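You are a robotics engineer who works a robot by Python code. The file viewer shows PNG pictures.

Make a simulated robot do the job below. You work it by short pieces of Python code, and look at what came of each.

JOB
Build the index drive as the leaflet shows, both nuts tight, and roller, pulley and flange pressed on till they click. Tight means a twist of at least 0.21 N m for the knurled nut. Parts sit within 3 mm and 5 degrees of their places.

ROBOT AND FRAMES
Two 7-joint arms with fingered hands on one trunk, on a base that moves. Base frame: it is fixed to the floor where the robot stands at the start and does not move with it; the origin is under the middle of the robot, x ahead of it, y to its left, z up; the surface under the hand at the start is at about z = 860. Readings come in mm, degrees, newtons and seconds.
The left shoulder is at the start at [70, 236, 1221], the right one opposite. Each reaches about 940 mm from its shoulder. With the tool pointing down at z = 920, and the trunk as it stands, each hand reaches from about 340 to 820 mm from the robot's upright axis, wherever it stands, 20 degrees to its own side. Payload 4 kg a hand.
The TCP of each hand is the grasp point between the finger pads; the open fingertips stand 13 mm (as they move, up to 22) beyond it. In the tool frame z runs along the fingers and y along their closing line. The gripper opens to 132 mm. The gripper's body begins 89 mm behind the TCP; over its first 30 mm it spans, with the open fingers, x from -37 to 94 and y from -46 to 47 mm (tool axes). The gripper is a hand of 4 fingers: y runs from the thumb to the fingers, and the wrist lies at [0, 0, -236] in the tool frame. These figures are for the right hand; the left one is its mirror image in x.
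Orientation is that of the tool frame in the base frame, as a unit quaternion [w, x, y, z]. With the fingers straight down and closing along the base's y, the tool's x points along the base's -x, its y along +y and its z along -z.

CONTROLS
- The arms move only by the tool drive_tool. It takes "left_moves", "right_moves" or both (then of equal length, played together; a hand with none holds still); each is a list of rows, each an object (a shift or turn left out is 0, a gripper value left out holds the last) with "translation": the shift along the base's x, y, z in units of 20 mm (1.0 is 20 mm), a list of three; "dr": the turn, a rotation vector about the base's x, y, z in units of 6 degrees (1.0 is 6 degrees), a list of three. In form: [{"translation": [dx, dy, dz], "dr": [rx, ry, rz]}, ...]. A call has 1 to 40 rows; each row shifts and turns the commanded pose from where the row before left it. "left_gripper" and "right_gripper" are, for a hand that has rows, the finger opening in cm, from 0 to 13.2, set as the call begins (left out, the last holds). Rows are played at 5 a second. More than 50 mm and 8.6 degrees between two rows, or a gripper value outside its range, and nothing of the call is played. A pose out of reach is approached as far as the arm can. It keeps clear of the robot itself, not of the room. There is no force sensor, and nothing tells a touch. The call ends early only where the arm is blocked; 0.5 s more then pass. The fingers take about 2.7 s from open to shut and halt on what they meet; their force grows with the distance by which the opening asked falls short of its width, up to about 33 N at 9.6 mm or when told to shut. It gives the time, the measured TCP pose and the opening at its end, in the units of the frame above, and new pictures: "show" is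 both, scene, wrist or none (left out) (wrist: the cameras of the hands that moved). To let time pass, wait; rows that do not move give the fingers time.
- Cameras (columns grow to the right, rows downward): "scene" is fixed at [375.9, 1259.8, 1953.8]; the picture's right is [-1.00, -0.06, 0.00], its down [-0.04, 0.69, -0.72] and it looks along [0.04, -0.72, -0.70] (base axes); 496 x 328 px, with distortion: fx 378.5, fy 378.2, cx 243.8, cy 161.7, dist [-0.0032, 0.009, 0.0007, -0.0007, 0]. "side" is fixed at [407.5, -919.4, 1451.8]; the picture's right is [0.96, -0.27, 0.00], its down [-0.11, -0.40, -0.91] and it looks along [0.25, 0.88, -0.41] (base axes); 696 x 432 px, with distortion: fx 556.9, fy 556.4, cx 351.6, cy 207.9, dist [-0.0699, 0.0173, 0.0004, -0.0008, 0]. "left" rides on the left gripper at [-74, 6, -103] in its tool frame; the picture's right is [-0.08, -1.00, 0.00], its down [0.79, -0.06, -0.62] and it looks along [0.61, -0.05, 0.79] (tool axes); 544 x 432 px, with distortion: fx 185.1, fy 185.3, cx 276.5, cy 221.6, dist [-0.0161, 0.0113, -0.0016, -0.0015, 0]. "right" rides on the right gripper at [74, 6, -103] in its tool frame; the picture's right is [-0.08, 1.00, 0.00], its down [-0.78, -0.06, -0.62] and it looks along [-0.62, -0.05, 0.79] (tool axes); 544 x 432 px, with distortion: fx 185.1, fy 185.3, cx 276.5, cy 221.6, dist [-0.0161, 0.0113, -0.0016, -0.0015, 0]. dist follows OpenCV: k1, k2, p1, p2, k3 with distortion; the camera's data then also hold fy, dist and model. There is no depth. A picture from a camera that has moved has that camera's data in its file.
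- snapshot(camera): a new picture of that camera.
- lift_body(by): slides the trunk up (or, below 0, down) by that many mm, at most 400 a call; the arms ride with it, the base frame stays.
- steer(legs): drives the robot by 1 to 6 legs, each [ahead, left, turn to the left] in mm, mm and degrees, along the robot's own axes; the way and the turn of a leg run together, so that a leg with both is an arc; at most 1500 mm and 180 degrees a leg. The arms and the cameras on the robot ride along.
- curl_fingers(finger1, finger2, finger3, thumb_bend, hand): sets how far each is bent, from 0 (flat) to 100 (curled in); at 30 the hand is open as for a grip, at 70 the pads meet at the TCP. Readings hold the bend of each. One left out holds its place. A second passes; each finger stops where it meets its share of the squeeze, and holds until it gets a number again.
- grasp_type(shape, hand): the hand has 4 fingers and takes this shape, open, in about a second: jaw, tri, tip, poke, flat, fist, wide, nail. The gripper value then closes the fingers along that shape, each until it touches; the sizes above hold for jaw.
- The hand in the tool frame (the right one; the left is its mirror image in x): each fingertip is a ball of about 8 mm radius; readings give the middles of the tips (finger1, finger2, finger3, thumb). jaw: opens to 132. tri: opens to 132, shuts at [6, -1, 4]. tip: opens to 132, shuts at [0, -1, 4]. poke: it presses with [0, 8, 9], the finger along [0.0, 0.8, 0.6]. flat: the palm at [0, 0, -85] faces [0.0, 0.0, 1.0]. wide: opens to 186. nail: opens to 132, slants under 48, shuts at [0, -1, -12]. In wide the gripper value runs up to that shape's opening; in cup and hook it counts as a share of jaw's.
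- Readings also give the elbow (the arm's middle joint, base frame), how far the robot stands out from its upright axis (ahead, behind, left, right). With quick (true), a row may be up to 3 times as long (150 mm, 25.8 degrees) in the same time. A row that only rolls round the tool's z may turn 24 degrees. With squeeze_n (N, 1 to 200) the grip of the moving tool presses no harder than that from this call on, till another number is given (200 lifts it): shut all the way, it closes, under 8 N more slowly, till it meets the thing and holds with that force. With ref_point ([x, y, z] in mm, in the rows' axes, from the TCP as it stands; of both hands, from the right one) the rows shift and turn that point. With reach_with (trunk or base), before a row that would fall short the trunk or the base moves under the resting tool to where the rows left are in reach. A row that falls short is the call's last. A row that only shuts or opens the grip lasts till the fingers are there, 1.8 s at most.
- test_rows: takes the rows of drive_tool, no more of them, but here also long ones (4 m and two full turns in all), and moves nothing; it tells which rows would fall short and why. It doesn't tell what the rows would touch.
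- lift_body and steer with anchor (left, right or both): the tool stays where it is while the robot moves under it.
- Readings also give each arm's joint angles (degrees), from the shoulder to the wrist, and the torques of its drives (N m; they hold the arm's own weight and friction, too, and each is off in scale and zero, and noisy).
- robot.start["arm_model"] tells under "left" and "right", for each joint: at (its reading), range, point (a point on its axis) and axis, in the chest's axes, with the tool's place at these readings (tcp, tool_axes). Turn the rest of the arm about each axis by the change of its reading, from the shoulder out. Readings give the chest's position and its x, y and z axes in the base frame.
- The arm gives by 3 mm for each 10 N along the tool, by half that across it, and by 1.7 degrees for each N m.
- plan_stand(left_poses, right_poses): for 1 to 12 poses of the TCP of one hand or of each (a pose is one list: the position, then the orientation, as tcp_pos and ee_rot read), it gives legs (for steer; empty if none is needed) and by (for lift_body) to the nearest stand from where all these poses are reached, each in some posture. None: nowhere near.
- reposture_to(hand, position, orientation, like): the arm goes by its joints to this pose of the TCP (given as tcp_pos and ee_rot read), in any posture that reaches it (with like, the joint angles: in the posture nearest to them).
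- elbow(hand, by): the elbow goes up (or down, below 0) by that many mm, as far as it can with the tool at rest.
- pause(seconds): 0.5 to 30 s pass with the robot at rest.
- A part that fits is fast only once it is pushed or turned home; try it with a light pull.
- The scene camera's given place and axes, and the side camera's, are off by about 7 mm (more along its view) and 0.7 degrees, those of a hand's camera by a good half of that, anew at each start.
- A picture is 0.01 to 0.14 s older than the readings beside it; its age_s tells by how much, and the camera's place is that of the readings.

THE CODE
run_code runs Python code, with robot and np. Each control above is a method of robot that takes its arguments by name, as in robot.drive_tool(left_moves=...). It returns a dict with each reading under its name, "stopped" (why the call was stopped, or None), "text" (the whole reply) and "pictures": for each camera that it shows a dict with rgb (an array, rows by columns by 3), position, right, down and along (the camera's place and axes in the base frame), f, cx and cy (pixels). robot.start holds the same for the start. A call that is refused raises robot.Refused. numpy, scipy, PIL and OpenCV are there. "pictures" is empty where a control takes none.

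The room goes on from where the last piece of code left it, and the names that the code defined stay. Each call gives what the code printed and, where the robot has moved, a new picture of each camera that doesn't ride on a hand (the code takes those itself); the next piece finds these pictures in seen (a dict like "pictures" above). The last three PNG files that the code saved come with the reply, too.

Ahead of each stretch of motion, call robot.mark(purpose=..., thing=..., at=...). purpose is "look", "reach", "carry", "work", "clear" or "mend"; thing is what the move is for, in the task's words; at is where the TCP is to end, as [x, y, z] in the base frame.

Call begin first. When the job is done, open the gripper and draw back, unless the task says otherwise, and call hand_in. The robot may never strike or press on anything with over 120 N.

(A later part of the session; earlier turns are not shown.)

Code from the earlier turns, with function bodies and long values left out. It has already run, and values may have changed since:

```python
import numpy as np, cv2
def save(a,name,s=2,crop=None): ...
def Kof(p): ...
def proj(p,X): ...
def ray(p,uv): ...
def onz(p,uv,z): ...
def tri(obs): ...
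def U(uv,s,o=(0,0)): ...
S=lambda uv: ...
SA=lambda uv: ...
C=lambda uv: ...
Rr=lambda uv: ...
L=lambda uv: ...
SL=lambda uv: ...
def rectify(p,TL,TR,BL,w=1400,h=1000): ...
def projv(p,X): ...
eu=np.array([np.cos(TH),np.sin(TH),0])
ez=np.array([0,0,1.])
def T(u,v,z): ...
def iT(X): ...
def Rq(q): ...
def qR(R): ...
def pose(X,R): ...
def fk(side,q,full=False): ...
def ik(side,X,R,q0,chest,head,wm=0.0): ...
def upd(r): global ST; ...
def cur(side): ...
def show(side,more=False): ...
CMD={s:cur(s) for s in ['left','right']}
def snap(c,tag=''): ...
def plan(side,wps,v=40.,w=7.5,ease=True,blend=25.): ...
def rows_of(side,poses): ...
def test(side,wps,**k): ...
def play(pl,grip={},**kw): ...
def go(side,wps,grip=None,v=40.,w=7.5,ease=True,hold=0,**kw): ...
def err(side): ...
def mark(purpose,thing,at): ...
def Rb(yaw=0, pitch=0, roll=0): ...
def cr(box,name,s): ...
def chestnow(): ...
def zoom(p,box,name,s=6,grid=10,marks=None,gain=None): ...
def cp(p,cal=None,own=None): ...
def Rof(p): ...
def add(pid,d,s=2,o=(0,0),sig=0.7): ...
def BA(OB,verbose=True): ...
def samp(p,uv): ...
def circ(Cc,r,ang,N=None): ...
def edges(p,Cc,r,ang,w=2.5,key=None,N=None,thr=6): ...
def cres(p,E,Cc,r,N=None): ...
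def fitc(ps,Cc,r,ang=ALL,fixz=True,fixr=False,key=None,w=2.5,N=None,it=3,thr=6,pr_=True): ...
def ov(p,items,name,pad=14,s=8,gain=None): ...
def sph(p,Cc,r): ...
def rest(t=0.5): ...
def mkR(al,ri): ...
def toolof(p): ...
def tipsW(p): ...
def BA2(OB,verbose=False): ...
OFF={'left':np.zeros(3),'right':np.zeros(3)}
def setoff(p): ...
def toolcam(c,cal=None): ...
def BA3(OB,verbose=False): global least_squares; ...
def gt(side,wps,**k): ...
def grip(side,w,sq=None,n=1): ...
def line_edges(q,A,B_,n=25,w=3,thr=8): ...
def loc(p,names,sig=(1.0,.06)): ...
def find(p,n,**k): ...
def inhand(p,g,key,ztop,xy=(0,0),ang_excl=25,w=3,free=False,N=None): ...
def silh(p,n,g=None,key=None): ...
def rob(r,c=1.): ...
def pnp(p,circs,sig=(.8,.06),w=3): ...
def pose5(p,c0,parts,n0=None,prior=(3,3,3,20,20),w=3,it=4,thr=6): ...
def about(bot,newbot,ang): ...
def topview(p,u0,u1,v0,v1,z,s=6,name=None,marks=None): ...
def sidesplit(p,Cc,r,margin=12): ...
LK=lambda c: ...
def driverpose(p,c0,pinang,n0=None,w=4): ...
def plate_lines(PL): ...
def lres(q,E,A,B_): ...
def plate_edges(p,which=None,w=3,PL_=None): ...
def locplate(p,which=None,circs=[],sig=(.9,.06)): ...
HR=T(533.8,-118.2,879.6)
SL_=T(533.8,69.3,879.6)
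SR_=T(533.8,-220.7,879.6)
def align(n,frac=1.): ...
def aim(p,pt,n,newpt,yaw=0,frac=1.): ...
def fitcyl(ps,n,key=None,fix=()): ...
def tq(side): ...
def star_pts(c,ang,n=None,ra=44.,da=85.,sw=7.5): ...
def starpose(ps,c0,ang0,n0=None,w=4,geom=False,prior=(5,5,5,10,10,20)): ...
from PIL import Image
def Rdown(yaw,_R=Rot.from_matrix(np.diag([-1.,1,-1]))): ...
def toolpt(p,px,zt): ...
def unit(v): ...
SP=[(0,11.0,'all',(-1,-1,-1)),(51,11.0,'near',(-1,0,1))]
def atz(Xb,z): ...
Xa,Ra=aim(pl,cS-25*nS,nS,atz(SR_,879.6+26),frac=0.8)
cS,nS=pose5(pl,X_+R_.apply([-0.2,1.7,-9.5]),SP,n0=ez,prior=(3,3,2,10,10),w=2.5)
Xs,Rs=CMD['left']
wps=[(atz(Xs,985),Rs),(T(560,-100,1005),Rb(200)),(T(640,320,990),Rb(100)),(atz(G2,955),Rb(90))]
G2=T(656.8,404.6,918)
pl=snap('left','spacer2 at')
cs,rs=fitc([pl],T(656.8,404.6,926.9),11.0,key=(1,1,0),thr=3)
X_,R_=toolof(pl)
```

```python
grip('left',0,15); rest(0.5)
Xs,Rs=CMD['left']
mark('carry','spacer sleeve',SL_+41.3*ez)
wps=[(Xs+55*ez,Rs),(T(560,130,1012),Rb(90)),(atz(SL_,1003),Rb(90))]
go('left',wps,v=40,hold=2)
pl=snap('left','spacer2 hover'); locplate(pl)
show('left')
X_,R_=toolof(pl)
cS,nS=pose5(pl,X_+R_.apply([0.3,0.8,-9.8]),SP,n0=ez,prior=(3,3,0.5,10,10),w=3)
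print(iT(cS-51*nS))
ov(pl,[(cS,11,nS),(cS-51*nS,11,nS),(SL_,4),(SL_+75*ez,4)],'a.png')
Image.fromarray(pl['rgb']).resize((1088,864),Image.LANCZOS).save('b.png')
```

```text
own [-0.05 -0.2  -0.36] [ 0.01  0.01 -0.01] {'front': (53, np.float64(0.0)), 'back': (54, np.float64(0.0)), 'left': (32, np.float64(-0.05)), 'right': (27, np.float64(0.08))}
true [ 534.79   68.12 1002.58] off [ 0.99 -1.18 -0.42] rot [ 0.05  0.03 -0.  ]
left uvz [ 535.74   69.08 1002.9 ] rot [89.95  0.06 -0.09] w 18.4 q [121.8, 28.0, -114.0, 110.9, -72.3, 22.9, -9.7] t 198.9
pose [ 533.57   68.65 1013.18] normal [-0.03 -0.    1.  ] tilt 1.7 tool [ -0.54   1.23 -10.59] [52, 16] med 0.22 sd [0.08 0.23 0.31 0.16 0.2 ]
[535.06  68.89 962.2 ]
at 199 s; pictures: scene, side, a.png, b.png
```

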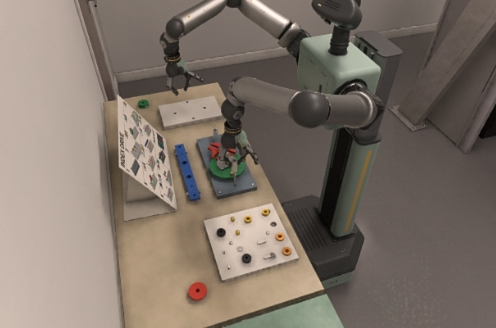

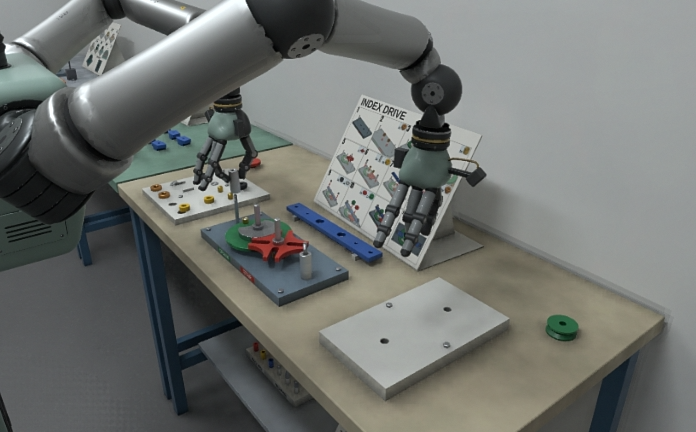

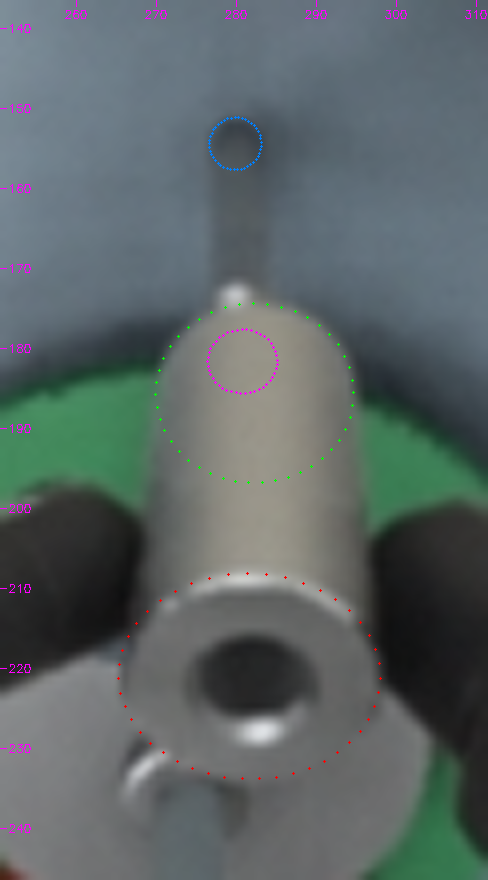

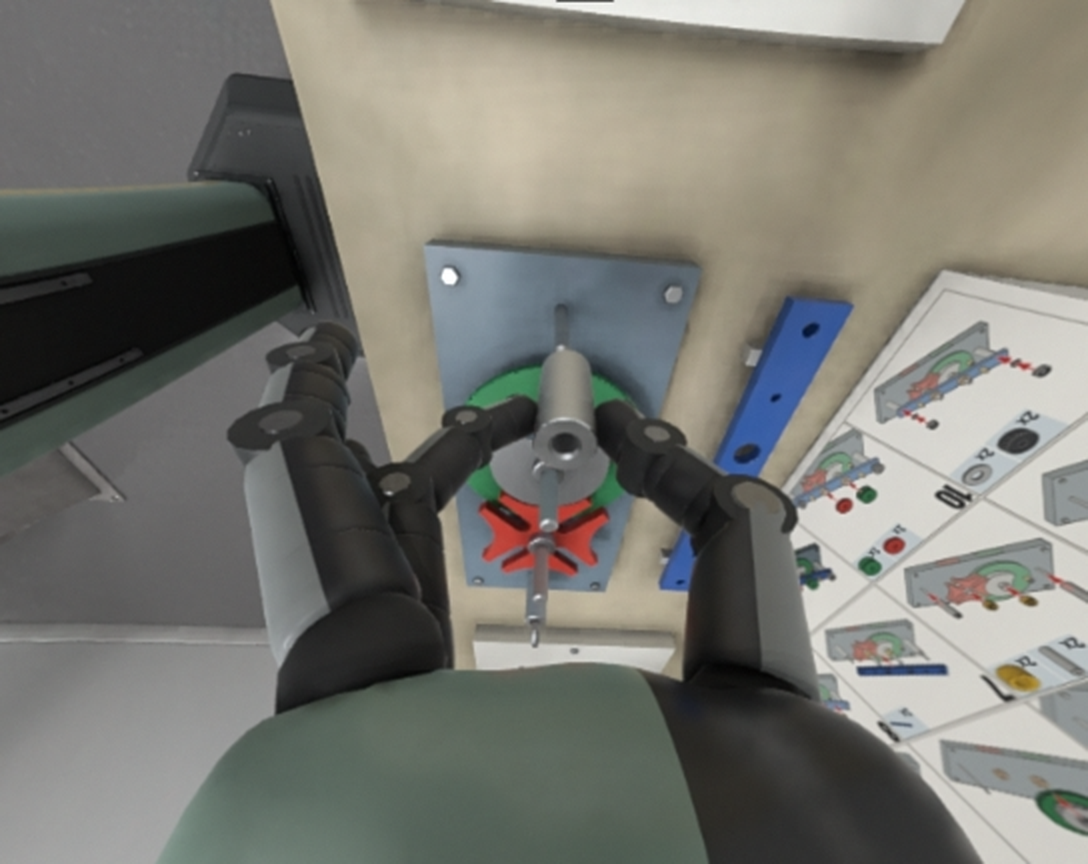

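```python
Xa,Ra=aim(pl,cS-51*nS,nS,atz(SL_,957),frac=0.8)
go('left',[(Xa,Ra),(Xa-12*ez,Ra)],v=4,hold=1)
pl=snap('left','spacer2 on'); locplate(pl)
X_,R_=toolof(pl)
cS,nS=pose5(pl,X_+R_.apply([-0.5,1.2,-10.6]),SP,n0=ez,prior=(3,3,1,10,10),w=2.5)
print(iT(cS-51*nS))
ov(pl,[(cS,11,nS),(cS-51*nS,11,nS),(SL_,4),(SL_+75*ez,4)],'a.png')
```

```text
own [ 0.88 -0.06 -0.01] [ 0.01  0.04 -0.02] {'front': (54, np.float64(-0.0)), 'back': (52, np.float64(-0.09)), 'left': (31, np.float64(0.01)), 'right': (27, np.float64(0.07))}
true [534.5   70.17 984.77] off [ 1.02  0.31 -1.03] rot [ 0.09 -0.26  0.02]
pose [533.75  71.95 996.83] normal [-0.01  0.02  1.  ] tilt 1.3 tool [ -1.76   0.97 -12.05] [56, 21] med 0.19 sd [0.07 0.23 0.31 0.16 0.2 ]
[534.12  70.83 945.84]
at 201 s; pictures: scene, side, a.png
```

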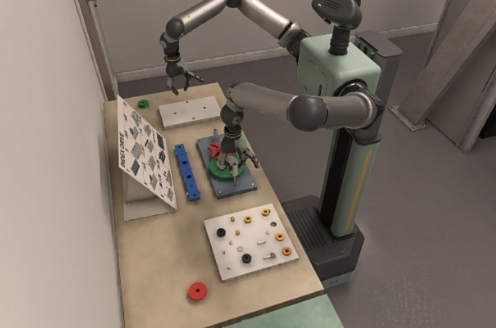

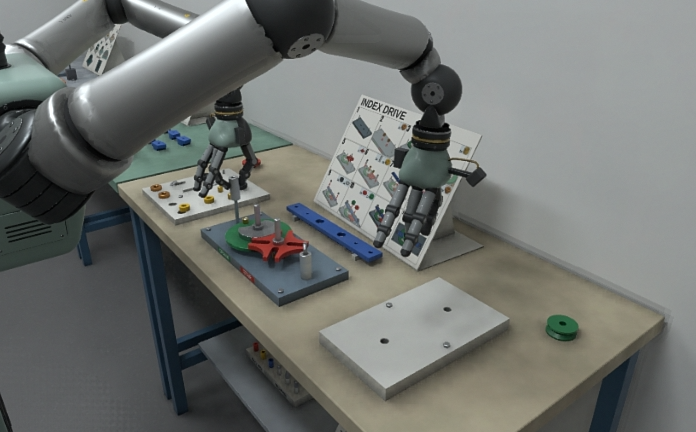

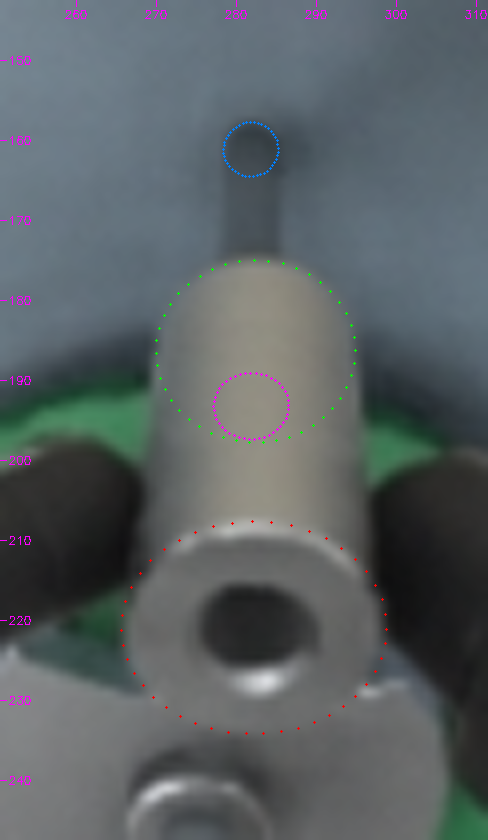

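```python
cS,nS=pose5(pl,X_+R_.apply([-0.2,1.0,-9.9]),SP,n0=ez,prior=(3,3,0.1,10,10),w=2.5)
Xa,Ra=aim(pl,cS-25*nS,nS,atz(SL_,879.6+26),frac=0.5)
Xs,Rs=CMD['left']
print(iT(Xa),iT(Xs))
go('left',[(atz(Xa,Xs[2]-12),Ra),(Xa,Ra)],v=12,hold=1)
pl=snap('left','spacer2 down'); locplate(pl)
X_,R_=toolof(pl)
cS,nS=pose5(pl,X_+R_.apply([-0.2,1.0,-9.9]),SP,n0=ez,prior=(3,3,1,10,10),w=2.5)
print(iT(cS-51*nS))
zoom(pl,(180,130,400,320),'a.png',s=4)
```

```text
pose [533.76  70.66 994.72] normal [-0.01  0.01  1.  ] tilt 0.9 tool [-0.47  0.92 -9.94] [56, 21] med 0.23 sd [0.06 0.09 0.1  0.14 0.2 ]
[533.41  68.75 921.67] [533.48  69.86 985.8 ]
own [-0.56 -0.89 -0.71] [ 0.05 -0.02  0.03] {'front': (30, np.float64(0.23)), 'back': (43, np.float64(0.05)), 'left': (17, np.float64(-0.05)), 'right': (4, np.float64(0.32))}
true [533.81  68.66 920.59] off [ 0.4  -0.09 -1.08] rot [-0.21  0.22  0.02]
pose [533.32  68.81 930.9 ] normal [0.01 0.06 1.  ] tilt 3.4 tool [ -0.15   0.8  -10.29] [59, 0] med 0.12 sd [0.07 0.37 0.48 0.79 0.84]
[532.95  65.84 879.99]
at 202 s; pictures: scene, side, a.png
```

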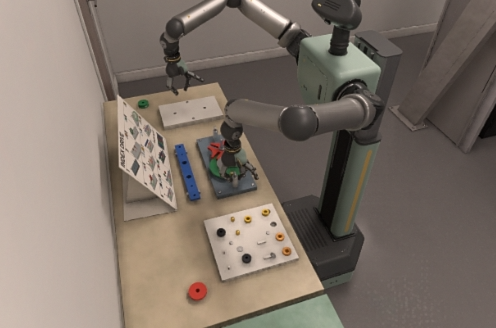

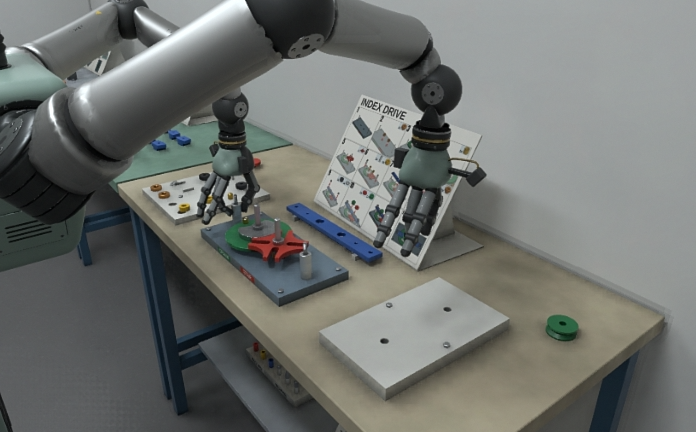

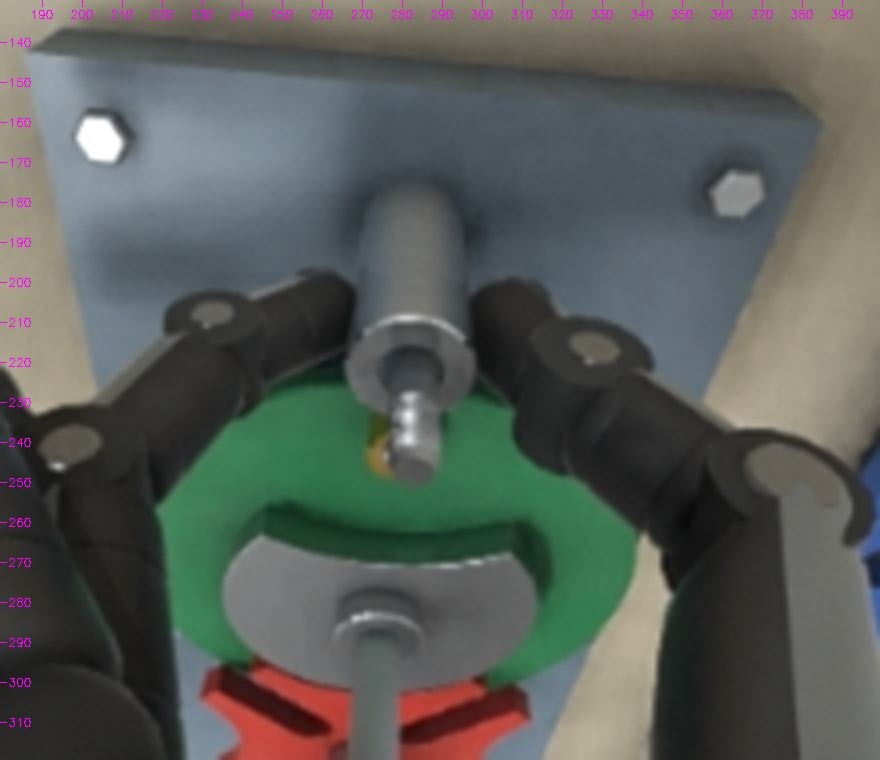

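```python
Xs,Rs=CMD['left']
mark('clear','spacer sleeve',atz(Xs,975))
r=robot.grasp_type(shape='nail',hand='left'); upd(r)
show('left',True)
Y1=T(539,241.3,887.7)
mark('reach','yellow collar',atz(Y1,872))
wps=[(atz(Xs,972),Rs),(T(537,170,965),Rb(140)),(atz(Y1,905),Rb(180))]
go('left',wps,grip=38,v=30,w=8,hold=2)
pl=snap('left','collar1'); 
show('left',True)
Image.fromarray(pl['rgb']).resize((1088,864),Image.LANCZOS).save('b.png')
```

```text
left uvz [534.44  69.05 921.1 ] rot [90.05  1.44 -0.68] w 129.7 q [113.3, 26.6, -118.2, 109.4, -67.2, 15.4, -9.9] t 203.2
  tips [[-23.3, 98.9, -11.1], [0.0, 69.2, 6.4], [22.8, 100.6, -11.0], [0.0, -71.5, 5.5]] bend [4.0, 33.0, 3.0, 32.0] tq [18.2, -0.29, 8.12, -2.4, -0.04, 0.02, 0.1]
left uvz [539.03 241.9  904.7 ] rot [179.92  -0.25  -0.07] w 38.0 q [114.1, 50.8, -123.6, 110.5, -71.1, 8.9, 56.4] t 207.4
  tips [[-23.4, 100.8, -10.0], [0.4, 27.0, -10.8], [22.7, 102.4, -12.9], [-0.5, -29.3, -12.0]] bend [3.0, 63.0, 1.0, 45.0] tq [15.78, -3.91, 8.53, -1.31, -0.04, -0.05, 0.11]
at 207 s; pictures: scene, side, b.png
```

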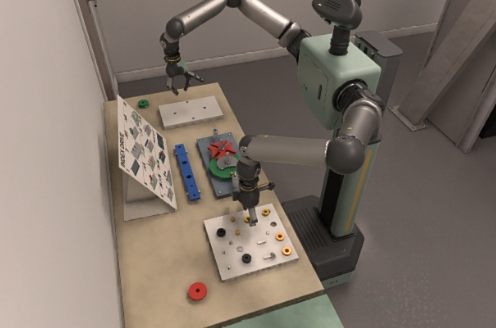

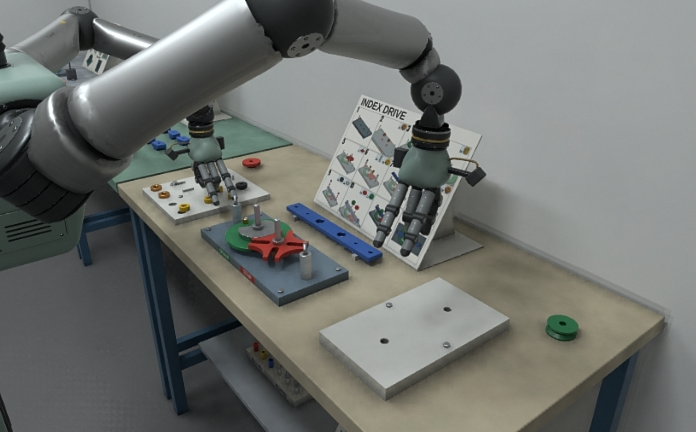

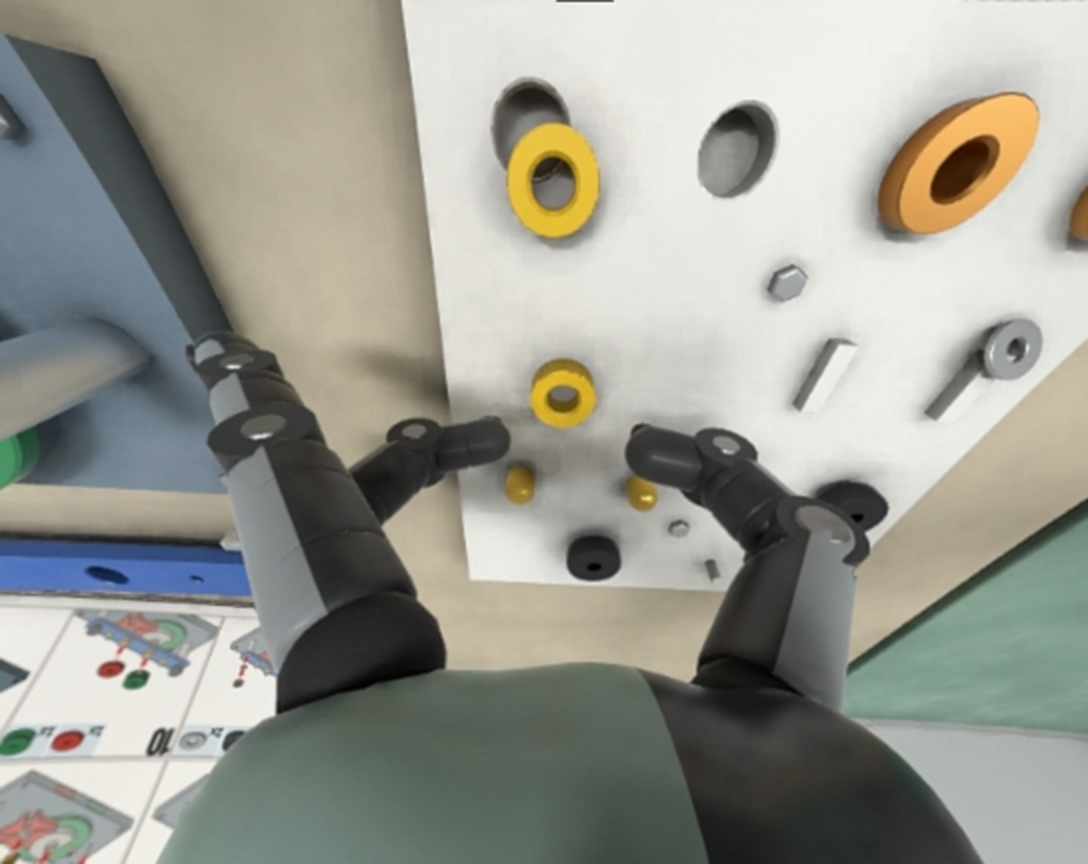

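```python
loc(pl,['bush3','yel1','knurl2'])
YP=[(0,12.44,'far',(-0.5,-0.5,1)),(11.0,12.44,'near',(-0.5,-0.5,1)),(0,6.9,'near',(0.5,0.5,-1))]
cy1,_=fitc([pl],Y1,12.44,key=(-0.5,-0.5,1))
cy2,_=fitc([pl],T(468.5,233.6,887.7),12.44,key=(-0.5,-0.5,1),w=4)
ov(pl,[(cy1,12.44),(cy1-11.5*ez,12.44),(cy1,6.5),(cy2,12.44),(cy2,6.5)],'a.png',s=6)
```

```text
pnp own [ 0.64 -0.35 -1.    0.01 -0.02 -0.01] med 0.08
true [539.78 242.57 903.85] off [ 0.78  1.27 -1.15] rot [-0.08 -0.05  0.02]
  circle [538.48 241.23 887.7 ] r 12.74 n [60] med 0.10
  circle [469.42 232.35 887.7 ] r 12.79 n [60] med 0.09
at 207 s; pictures: a.png
```

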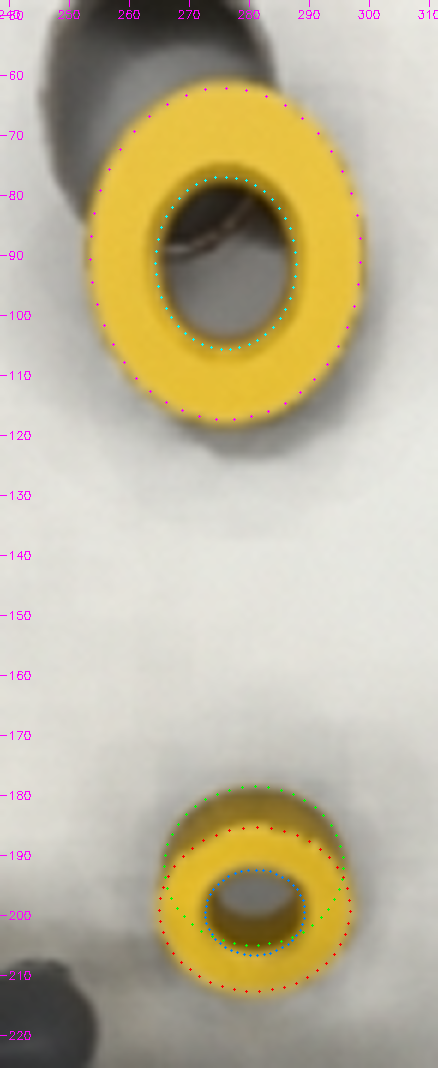

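```python
G=T(538.7,240.2,872.0)
gt('left',[(G,Rb(180))],v=12,hold=1)
pl=snap('left','collar1 at'); loc(pl,['bush3','yel1','knurl2'])
cy1,_=fitc([pl],Y1,12.6,key=(-0.5,-0.5,1))
X_,R_=toolof(pl); print(R_.inv().apply(cy1-X_))
show('left',True)
zoom(pl,(180,150,400,290),'a.png',s=4)
```

```text
pnp own [-1.08 -1.1   0.66  0.07  0.01  0.02] med 0.15
true [538.14 239.53 872.89] off [ 0.22  0.6  -0.26] rot [-0.11 -0.03  0.01]
  circle [538.55 241.28 887.7 ] r 12.77 n [60] med 0.09
[  0.42  -1.73 -14.81]
left uvz [537.93 239.64 871.9 ] rot [179.8   -0.25  -0.07] w 37.8 q [111.5, 49.8, -125.8, 109.9, -67.2, 6.3, 56.8] t 208.5
  tips [[-23.4, 100.8, -10.0], [0.4, 27.0, -10.8], [22.7, 102.4, -12.9], [-0.5, -29.3, -12.0]] bend [3.0, 63.0, 1.0, 45.0] tq [14.65, -2.28, 7.35, -1.18, 0.06, 0.05, 0.04]
at 209 s; pictures: scene, side, a.png
```

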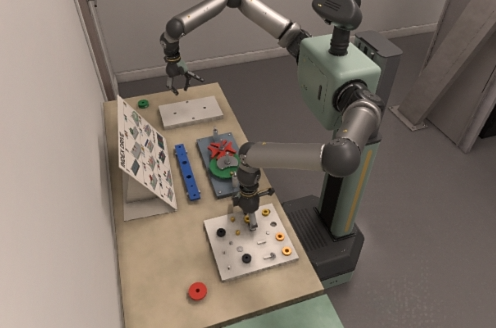

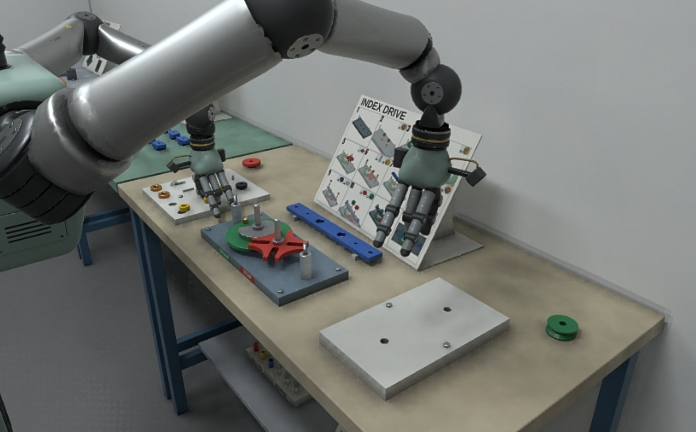

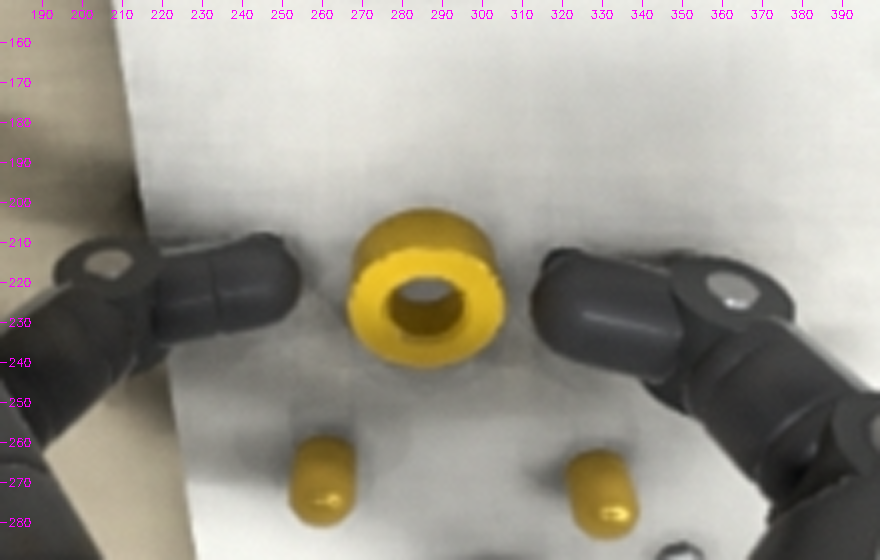

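```python
Xs,Rs=CMD['left']
grip('left',0,12); rest(0.6)
mark('carry','yellow collar',atz(HR,916))
play({'left':[(Xs+h*ez,Rs) for h in (1.5,4.5,10,18,30)]})
pl=snap('left','collar1 up')
show('left',True)
X_,R_=toolof(pl)
cC,nC=pose5(pl,X_+R_.apply([0.4,-1.2,-14.8]),YP[:2],n0=ez,prior=(3,3,1,15,15),w=3)
zoom(pl,(200,160,380,290),'a.png',s=5)
```

```text
left uvz [537.91 239.33 901.6 ] rot [179.92  -0.25  -0.07] w 23.4 q [114.5, 50.5, -124.2, 111.0, -70.5, 8.9, 57.1] t 211.3
  tips [[-22.9, 85.5, 1.2], [-0.2, 19.8, -12.2], [23.0, 80.7, 2.0], [-0.4, -18.4, -12.9]] bend [19.0, 69.0, 23.0, 54.0] tq [16.35, -3.5, 8.36, -1.35, -0.09, 0.06, 0.08]
pose [538.71 236.97 918.41] normal [-0.02  0.    1.  ] tilt 1.0 tool [ -0.03   1.79 -16.7 ] [20, 22] med 0.08 sd [0.23 0.27 0.44 2.21 1.44]
at 211 s; pictures: scene, side, a.png
```

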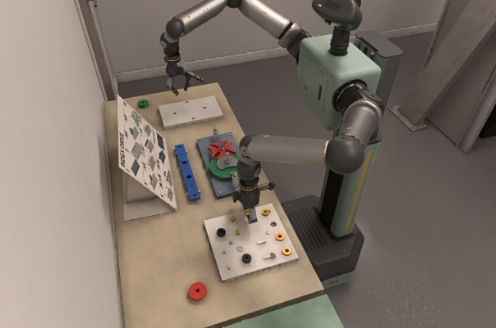

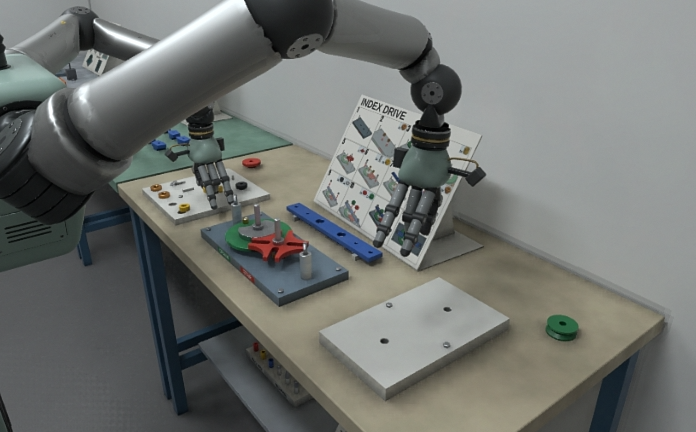

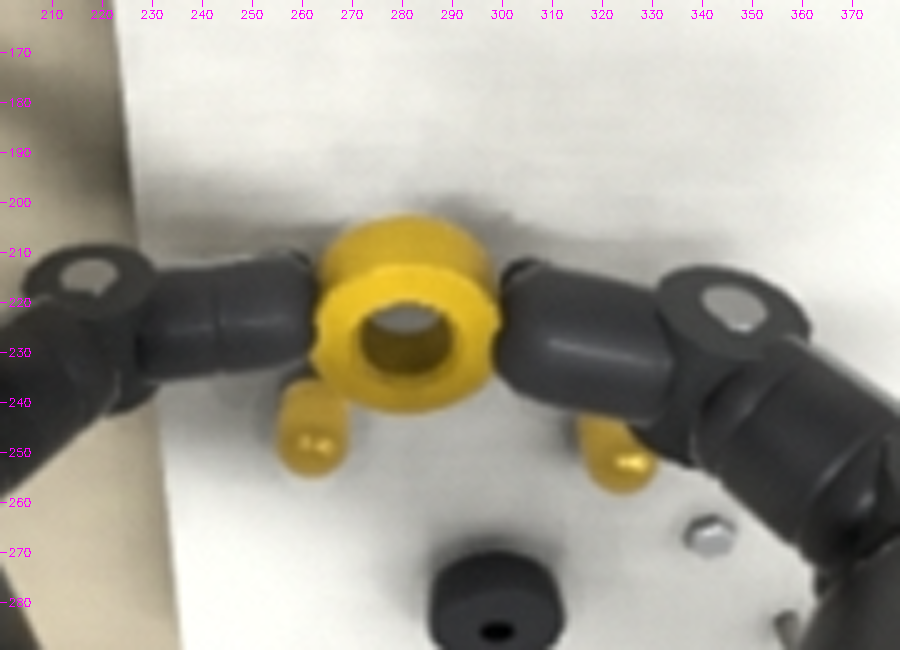

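```python
Xs,Rs=CMD['left']
inh=np.array([0,1.8,-4.5])   # collar bottom in tool
Hh=atz(HR,971)-Rb(90).apply(inh)
wps=[(T(545,225,985),Rb(160)),(T(560,70,1000),Rb(110)),(T(540,-95,992),Rb(90)),(Hh,Rb(90))]
go('left',wps,v=38,w=8,hold=2)
pl=snap('left','collar1 hover'); locplate(pl)
show('left',True)
X_,R_=toolof(pl)
cC,nC=pose5(pl,X_+R_.apply([0,1.8,-16]),YP[:2],n0=ez,prior=(3,3,1,15,15),w=3)
ov(pl,[(cC,12.5,nC),(cC-11.5*nC,12.5,nC),(cC,6.5,nC),(atz(HR,965.6),6),(atz(HR,919),10)],'a.png')
Image.fromarray(pl['rgb']).resize((1088,864),Image.LANCZOS).save('b.png')
```

```text
own [ 0.15 -0.46  0.27] [-0.01  0.01 -0.02] {'front': (32, np.float64(-0.03)), 'back': (29, np.float64(-0.0)), 'right': (28, np.float64(0.01))}
true [ 537.05 -118.27  965.38] off [ 1.45 -0.07 -1.12] rot [-0.16 -0.07 -0.14]
left uvz [ 537.58 -118.63  965.8 ] rot [89.95  0.   -0.  ] w 23.3 q [116.1, -1.0, -112.5, 91.5, -66.2, 25.2, 2.3] t 215.6
  tips [[-22.9, 79.5, 4.0], [-0.2, 19.8, -12.2], [23.1, 79.6, 4.2], [-0.4, -18.4, -12.9]] bend [26.0, 69.0, 26.0, 54.0] tq [19.11, 3.88, 7.52, -3.2, 0.0, -0.09, 0.02]
pose [ 535.36 -117.31  983.24] normal [0.01 0.01 1.  ] tilt 1.0 tool [ -0.91   1.67 -17.86] [23, 22] med 0.10 sd [0.29 0.28 0.48 1.52 2.23]
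at 216 s; pictures: scene, side, a.png, b.png
```

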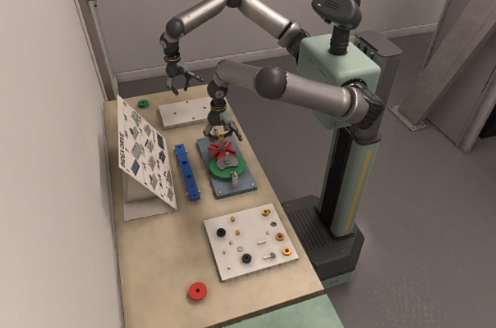

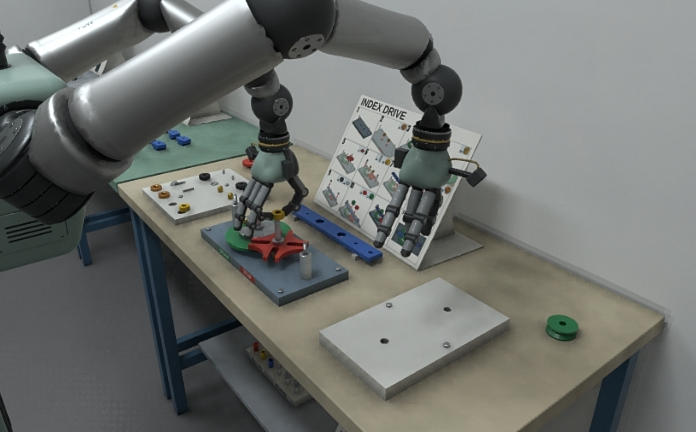

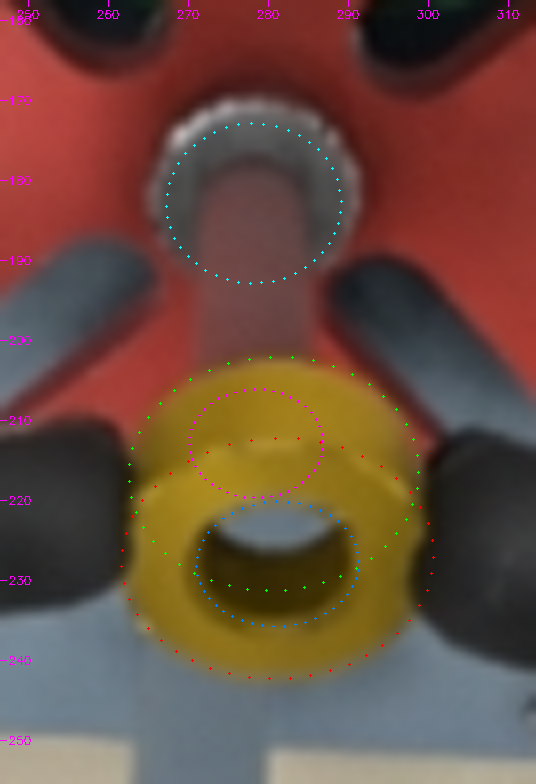

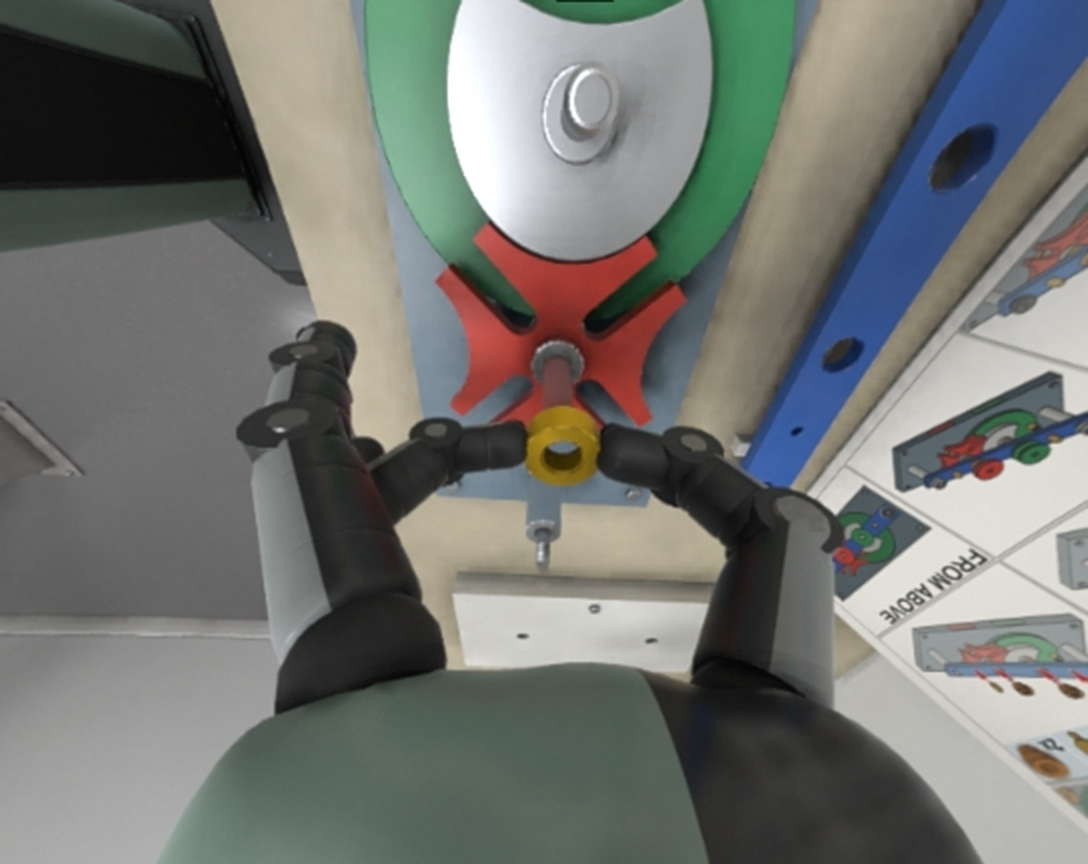

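```python
YP=[(0,12.76,'far',(-0.5,-0.5,1)),(11.0,12.76,'near',(-0.5,-0.5,1))]
cC,nC=pose5(pl,X_+R_.apply([0.4,1.7,-15.2]),YP,n0=ez,prior=(3,3,0.6,15,15),w=3)
SHR=T(533.45,-118.35,965.6)
Xa,Ra=aim(pl,cC-11.5*nC,nC,atz(SHR,967.5),frac=0.0)
print(iT(Xa),iT(CMD['left'][0]))
go('left',[(Xa,Ra)],v=3,hold=1)
pl=snap('left','collar1 hover2'); locplate(pl)
X_,R_=toolof(pl)
cC,nC=pose5(pl,X_+R_.apply([0.4,1.7,-15.2]),YP,n0=ez,prior=(3,3,0.6,15,15),w=3)
print(iT(cC-11.5*nC))
```

```text
pose [ 535.57 -118.84  981.32] normal [0.02 0.02 1.  ] tilt 1.3 tool [  0.61   1.45 -15.93] [23, 22] med 0.11 sd [0.28 0.25 0.41 1.33 2.12]
[ 533.66 -117.51  964.18] [ 535.6 -118.2  966.5]
own [ 0.04  0.64 -0.04] [0.02 0.   0.01] {'front': (33, np.float64(-0.0)), 'back': (30, np.float64(-0.02)), 'right': (27, np.float64(0.09))}
true [ 535.85 -117.31  963.26] off [ 2.19  0.2  -0.92] rot [-0.16 -0.02  0.05]
pose [ 534.39 -117.86  979.27] normal [0.02 0.02 1.  ] tilt 1.4 tool [  0.59   1.46 -16.01] [23, 22] med 0.10 sd [0.25 0.22 0.38 1.27 2.01]
[ 534.19 -118.05  967.77]
at 216 s; pictures: scene, side
```

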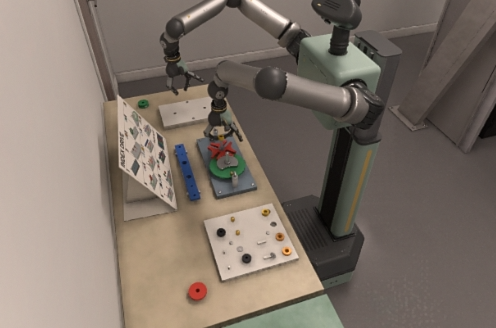

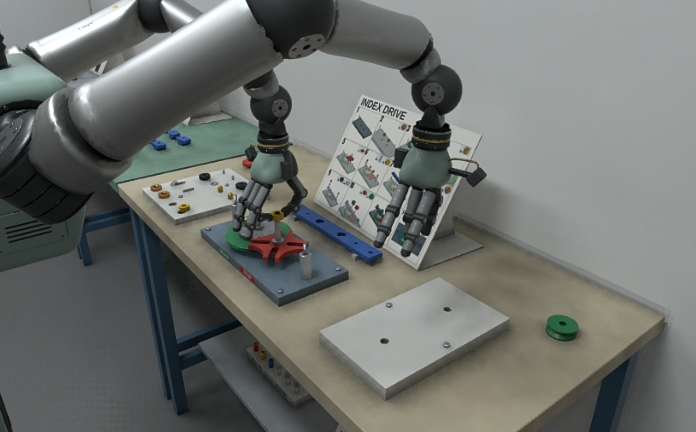

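```python
Xa,Ra=aim(pl,cC-11.5*nC,nC,atz(SHR,965.5),frac=0.0)
go('left',[(Xa,Ra),(Xa-12*ez,Ra)],v=3.5,hold=1)
pl=snap('left','collar1 on'); locplate(pl)
X_,R_=toolof(pl)
cC,nC=pose5(pl,X_+R_.apply([0.6,1.5,-16]),YP,n0=ez,prior=(3,3,1.5,15,15),w=3)
print(iT(cC-11.5*nC))
zoom(pl,(220,160,350,290),'a.png',s=6)
```

```text
own [ 0.22 -0.03  0.37] [-0.   -0.    0.01] {'front': (31, np.float64(-0.0)), 'back': (26, np.float64(0.01)), 'right': (27, np.float64(-0.0))}
true [ 534.5  -117.61  948.16] off [ 1.58  0.2  -1.75] rot [-0.08  0.02  0.01]
pose [ 532.7  -118.08  964.08] normal [-0.01  0.04  1.  ] tilt 2.6 tool [  0.49   1.8  -15.92] [23, 22] med 0.09 sd [0.28 0.2  0.38 1.45 2.25]
[ 532.87 -118.58  952.59]
at 218 s; pictures: scene, side, a.png
```

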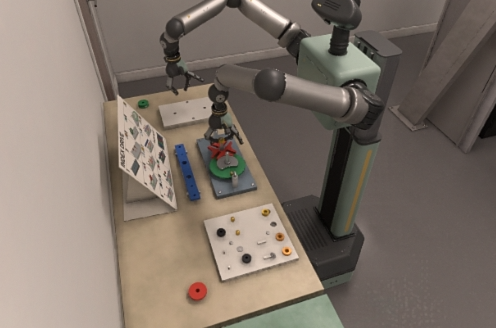

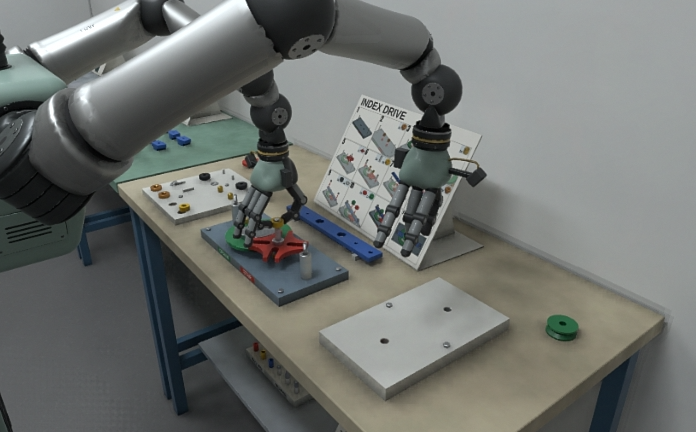

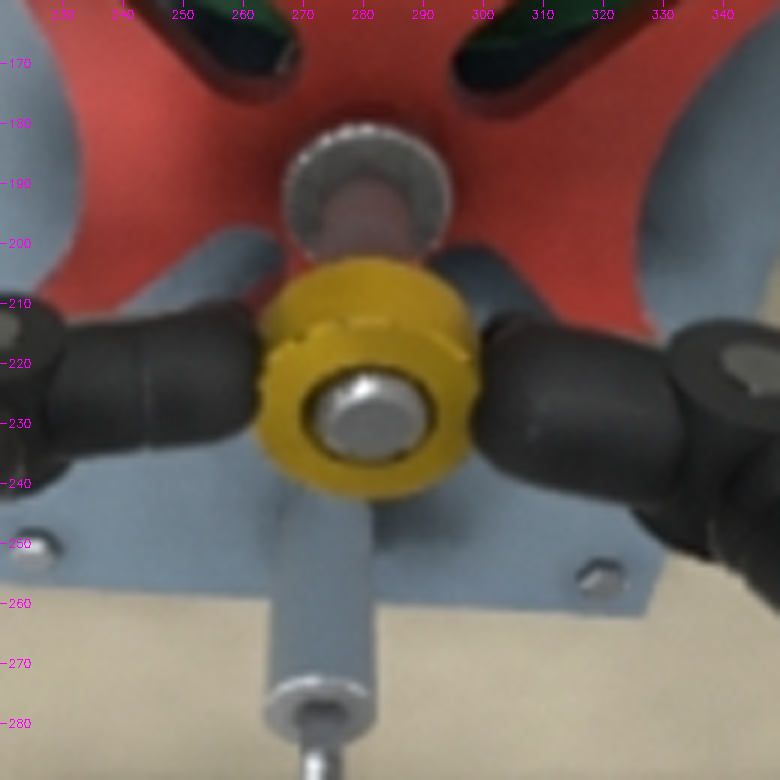

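```python
Xs,Rs=CMD['left']
Xd=Xs-32*ez+0.7*eu
go('left',[(Xd,Rs)],v=10,hold=1)
pl=snap('left','collar1 down'); locplate(pl)
X_,R_=toolof(pl)
cC,nC=pose5(pl,X_+R_.apply([0.6,1.5,-16]),YP,n0=ez,prior=(3,3,1.5,15,15),w=3)
print(iT(cC-11.5*nC))
zoom(pl,(200,140,370,300),'a.png',s=5)
```

```text
own [-0.09  0.01 -1.13] [ 0.02  0.   -0.  ] {'front': (30, np.float64(-0.07)), 'back': (27, np.float64(0.07)), 'right': (27, np.float64(-0.02))}
true [ 534.67 -116.74  916.12] off [ 1.05  1.07 -1.79] rot [-0.04  0.11 -0.07]
pose [ 533.5  -117.55  931.95] normal [0.08 0.   1.  ] tilt 4.6 tool [  0.83   1.2  -15.83] [6, 22] med 0.07 sd [0.27 0.34 0.49 2.04 2.48]
[ 532.58 -117.59  920.49]
at 219 s; pictures: scene, side, a.png
```

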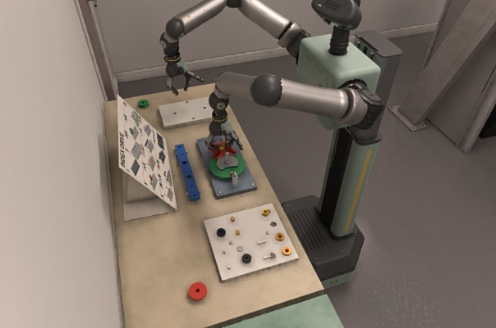

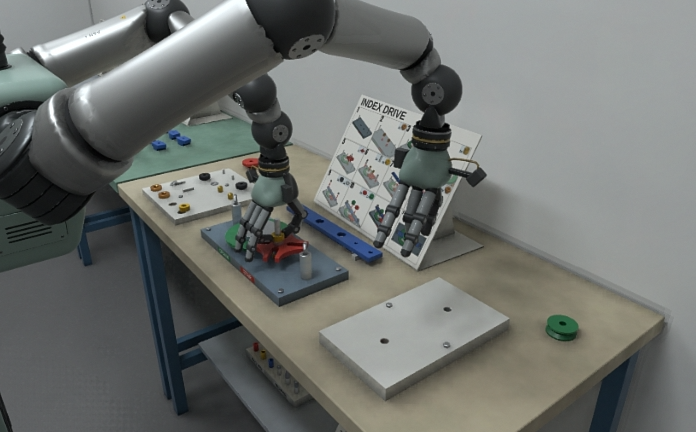

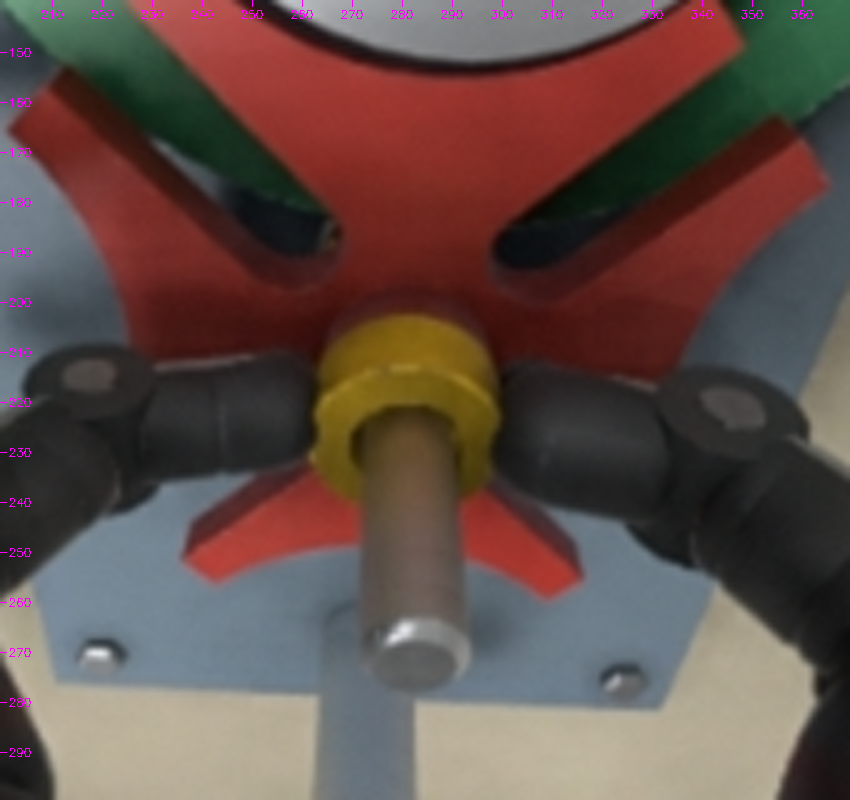

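```python
Xs,Rs=CMD['left']
mark('clear','yellow collar',atz(Xs,980))
grip('left',38)
Y2=T(469.4,232.35,887.7)
go('left',[(atz(Xs,975),Rs)],v=25)
pl=snap('left','collar1 left'); 
zoom(pl,(200,130,370,290),'b.png',s=5)
mark('reach','yellow collar',atz(Y2,872))
wps=[(T(520,-30,992),Rb(100)),(T(480,190,965),Rb(165)),(T(469.4,232.9,905),Rb(180))]
go('left',wps,v=38,w=8,hold=2)
pl=snap('left','collar2'); 
loc(pl,['bush3','bush4','knurl2','knurl'])
cy2,_=fitc([pl],Y2,12.76,key=(-0.5,-0.5,1),w=4)
show('left',True)
Image.fromarray(pl['rgb']).resize((1088,864),Image.LANCZOS).save('a.png')
```

```text
pnp own [-0.34  0.44 -0.39  0.02 -0.03  0.02] med 0.08
true [469.78 234.49 902.66] off [ 0.38  1.59 -2.34] rot [0.22 0.14 0.09]
  circle [468.92 232.17 887.7 ] r 12.77 n [60] med 0.10
left uvz [470.18 234.51 903.  ] rot [179.92   0.15   0.2 ] w 38.6 q [118.9, 55.9, -127.2, 125.6, -70.8, 5.4, 65.2] t 225.9
  tips [[-22.8, 101.6, -11.1], [0.1, 26.9, -10.8], [23.2, 103.4, -11.6], [0.1, -29.4, -12.8]] bend [1.0, 62.0, 1.0, 45.0] tq [13.45, -4.61, 7.7, -1.15, 0.07, 0.06, 0.13]
at 226 s; pictures: scene, side, b.png, a.png
```

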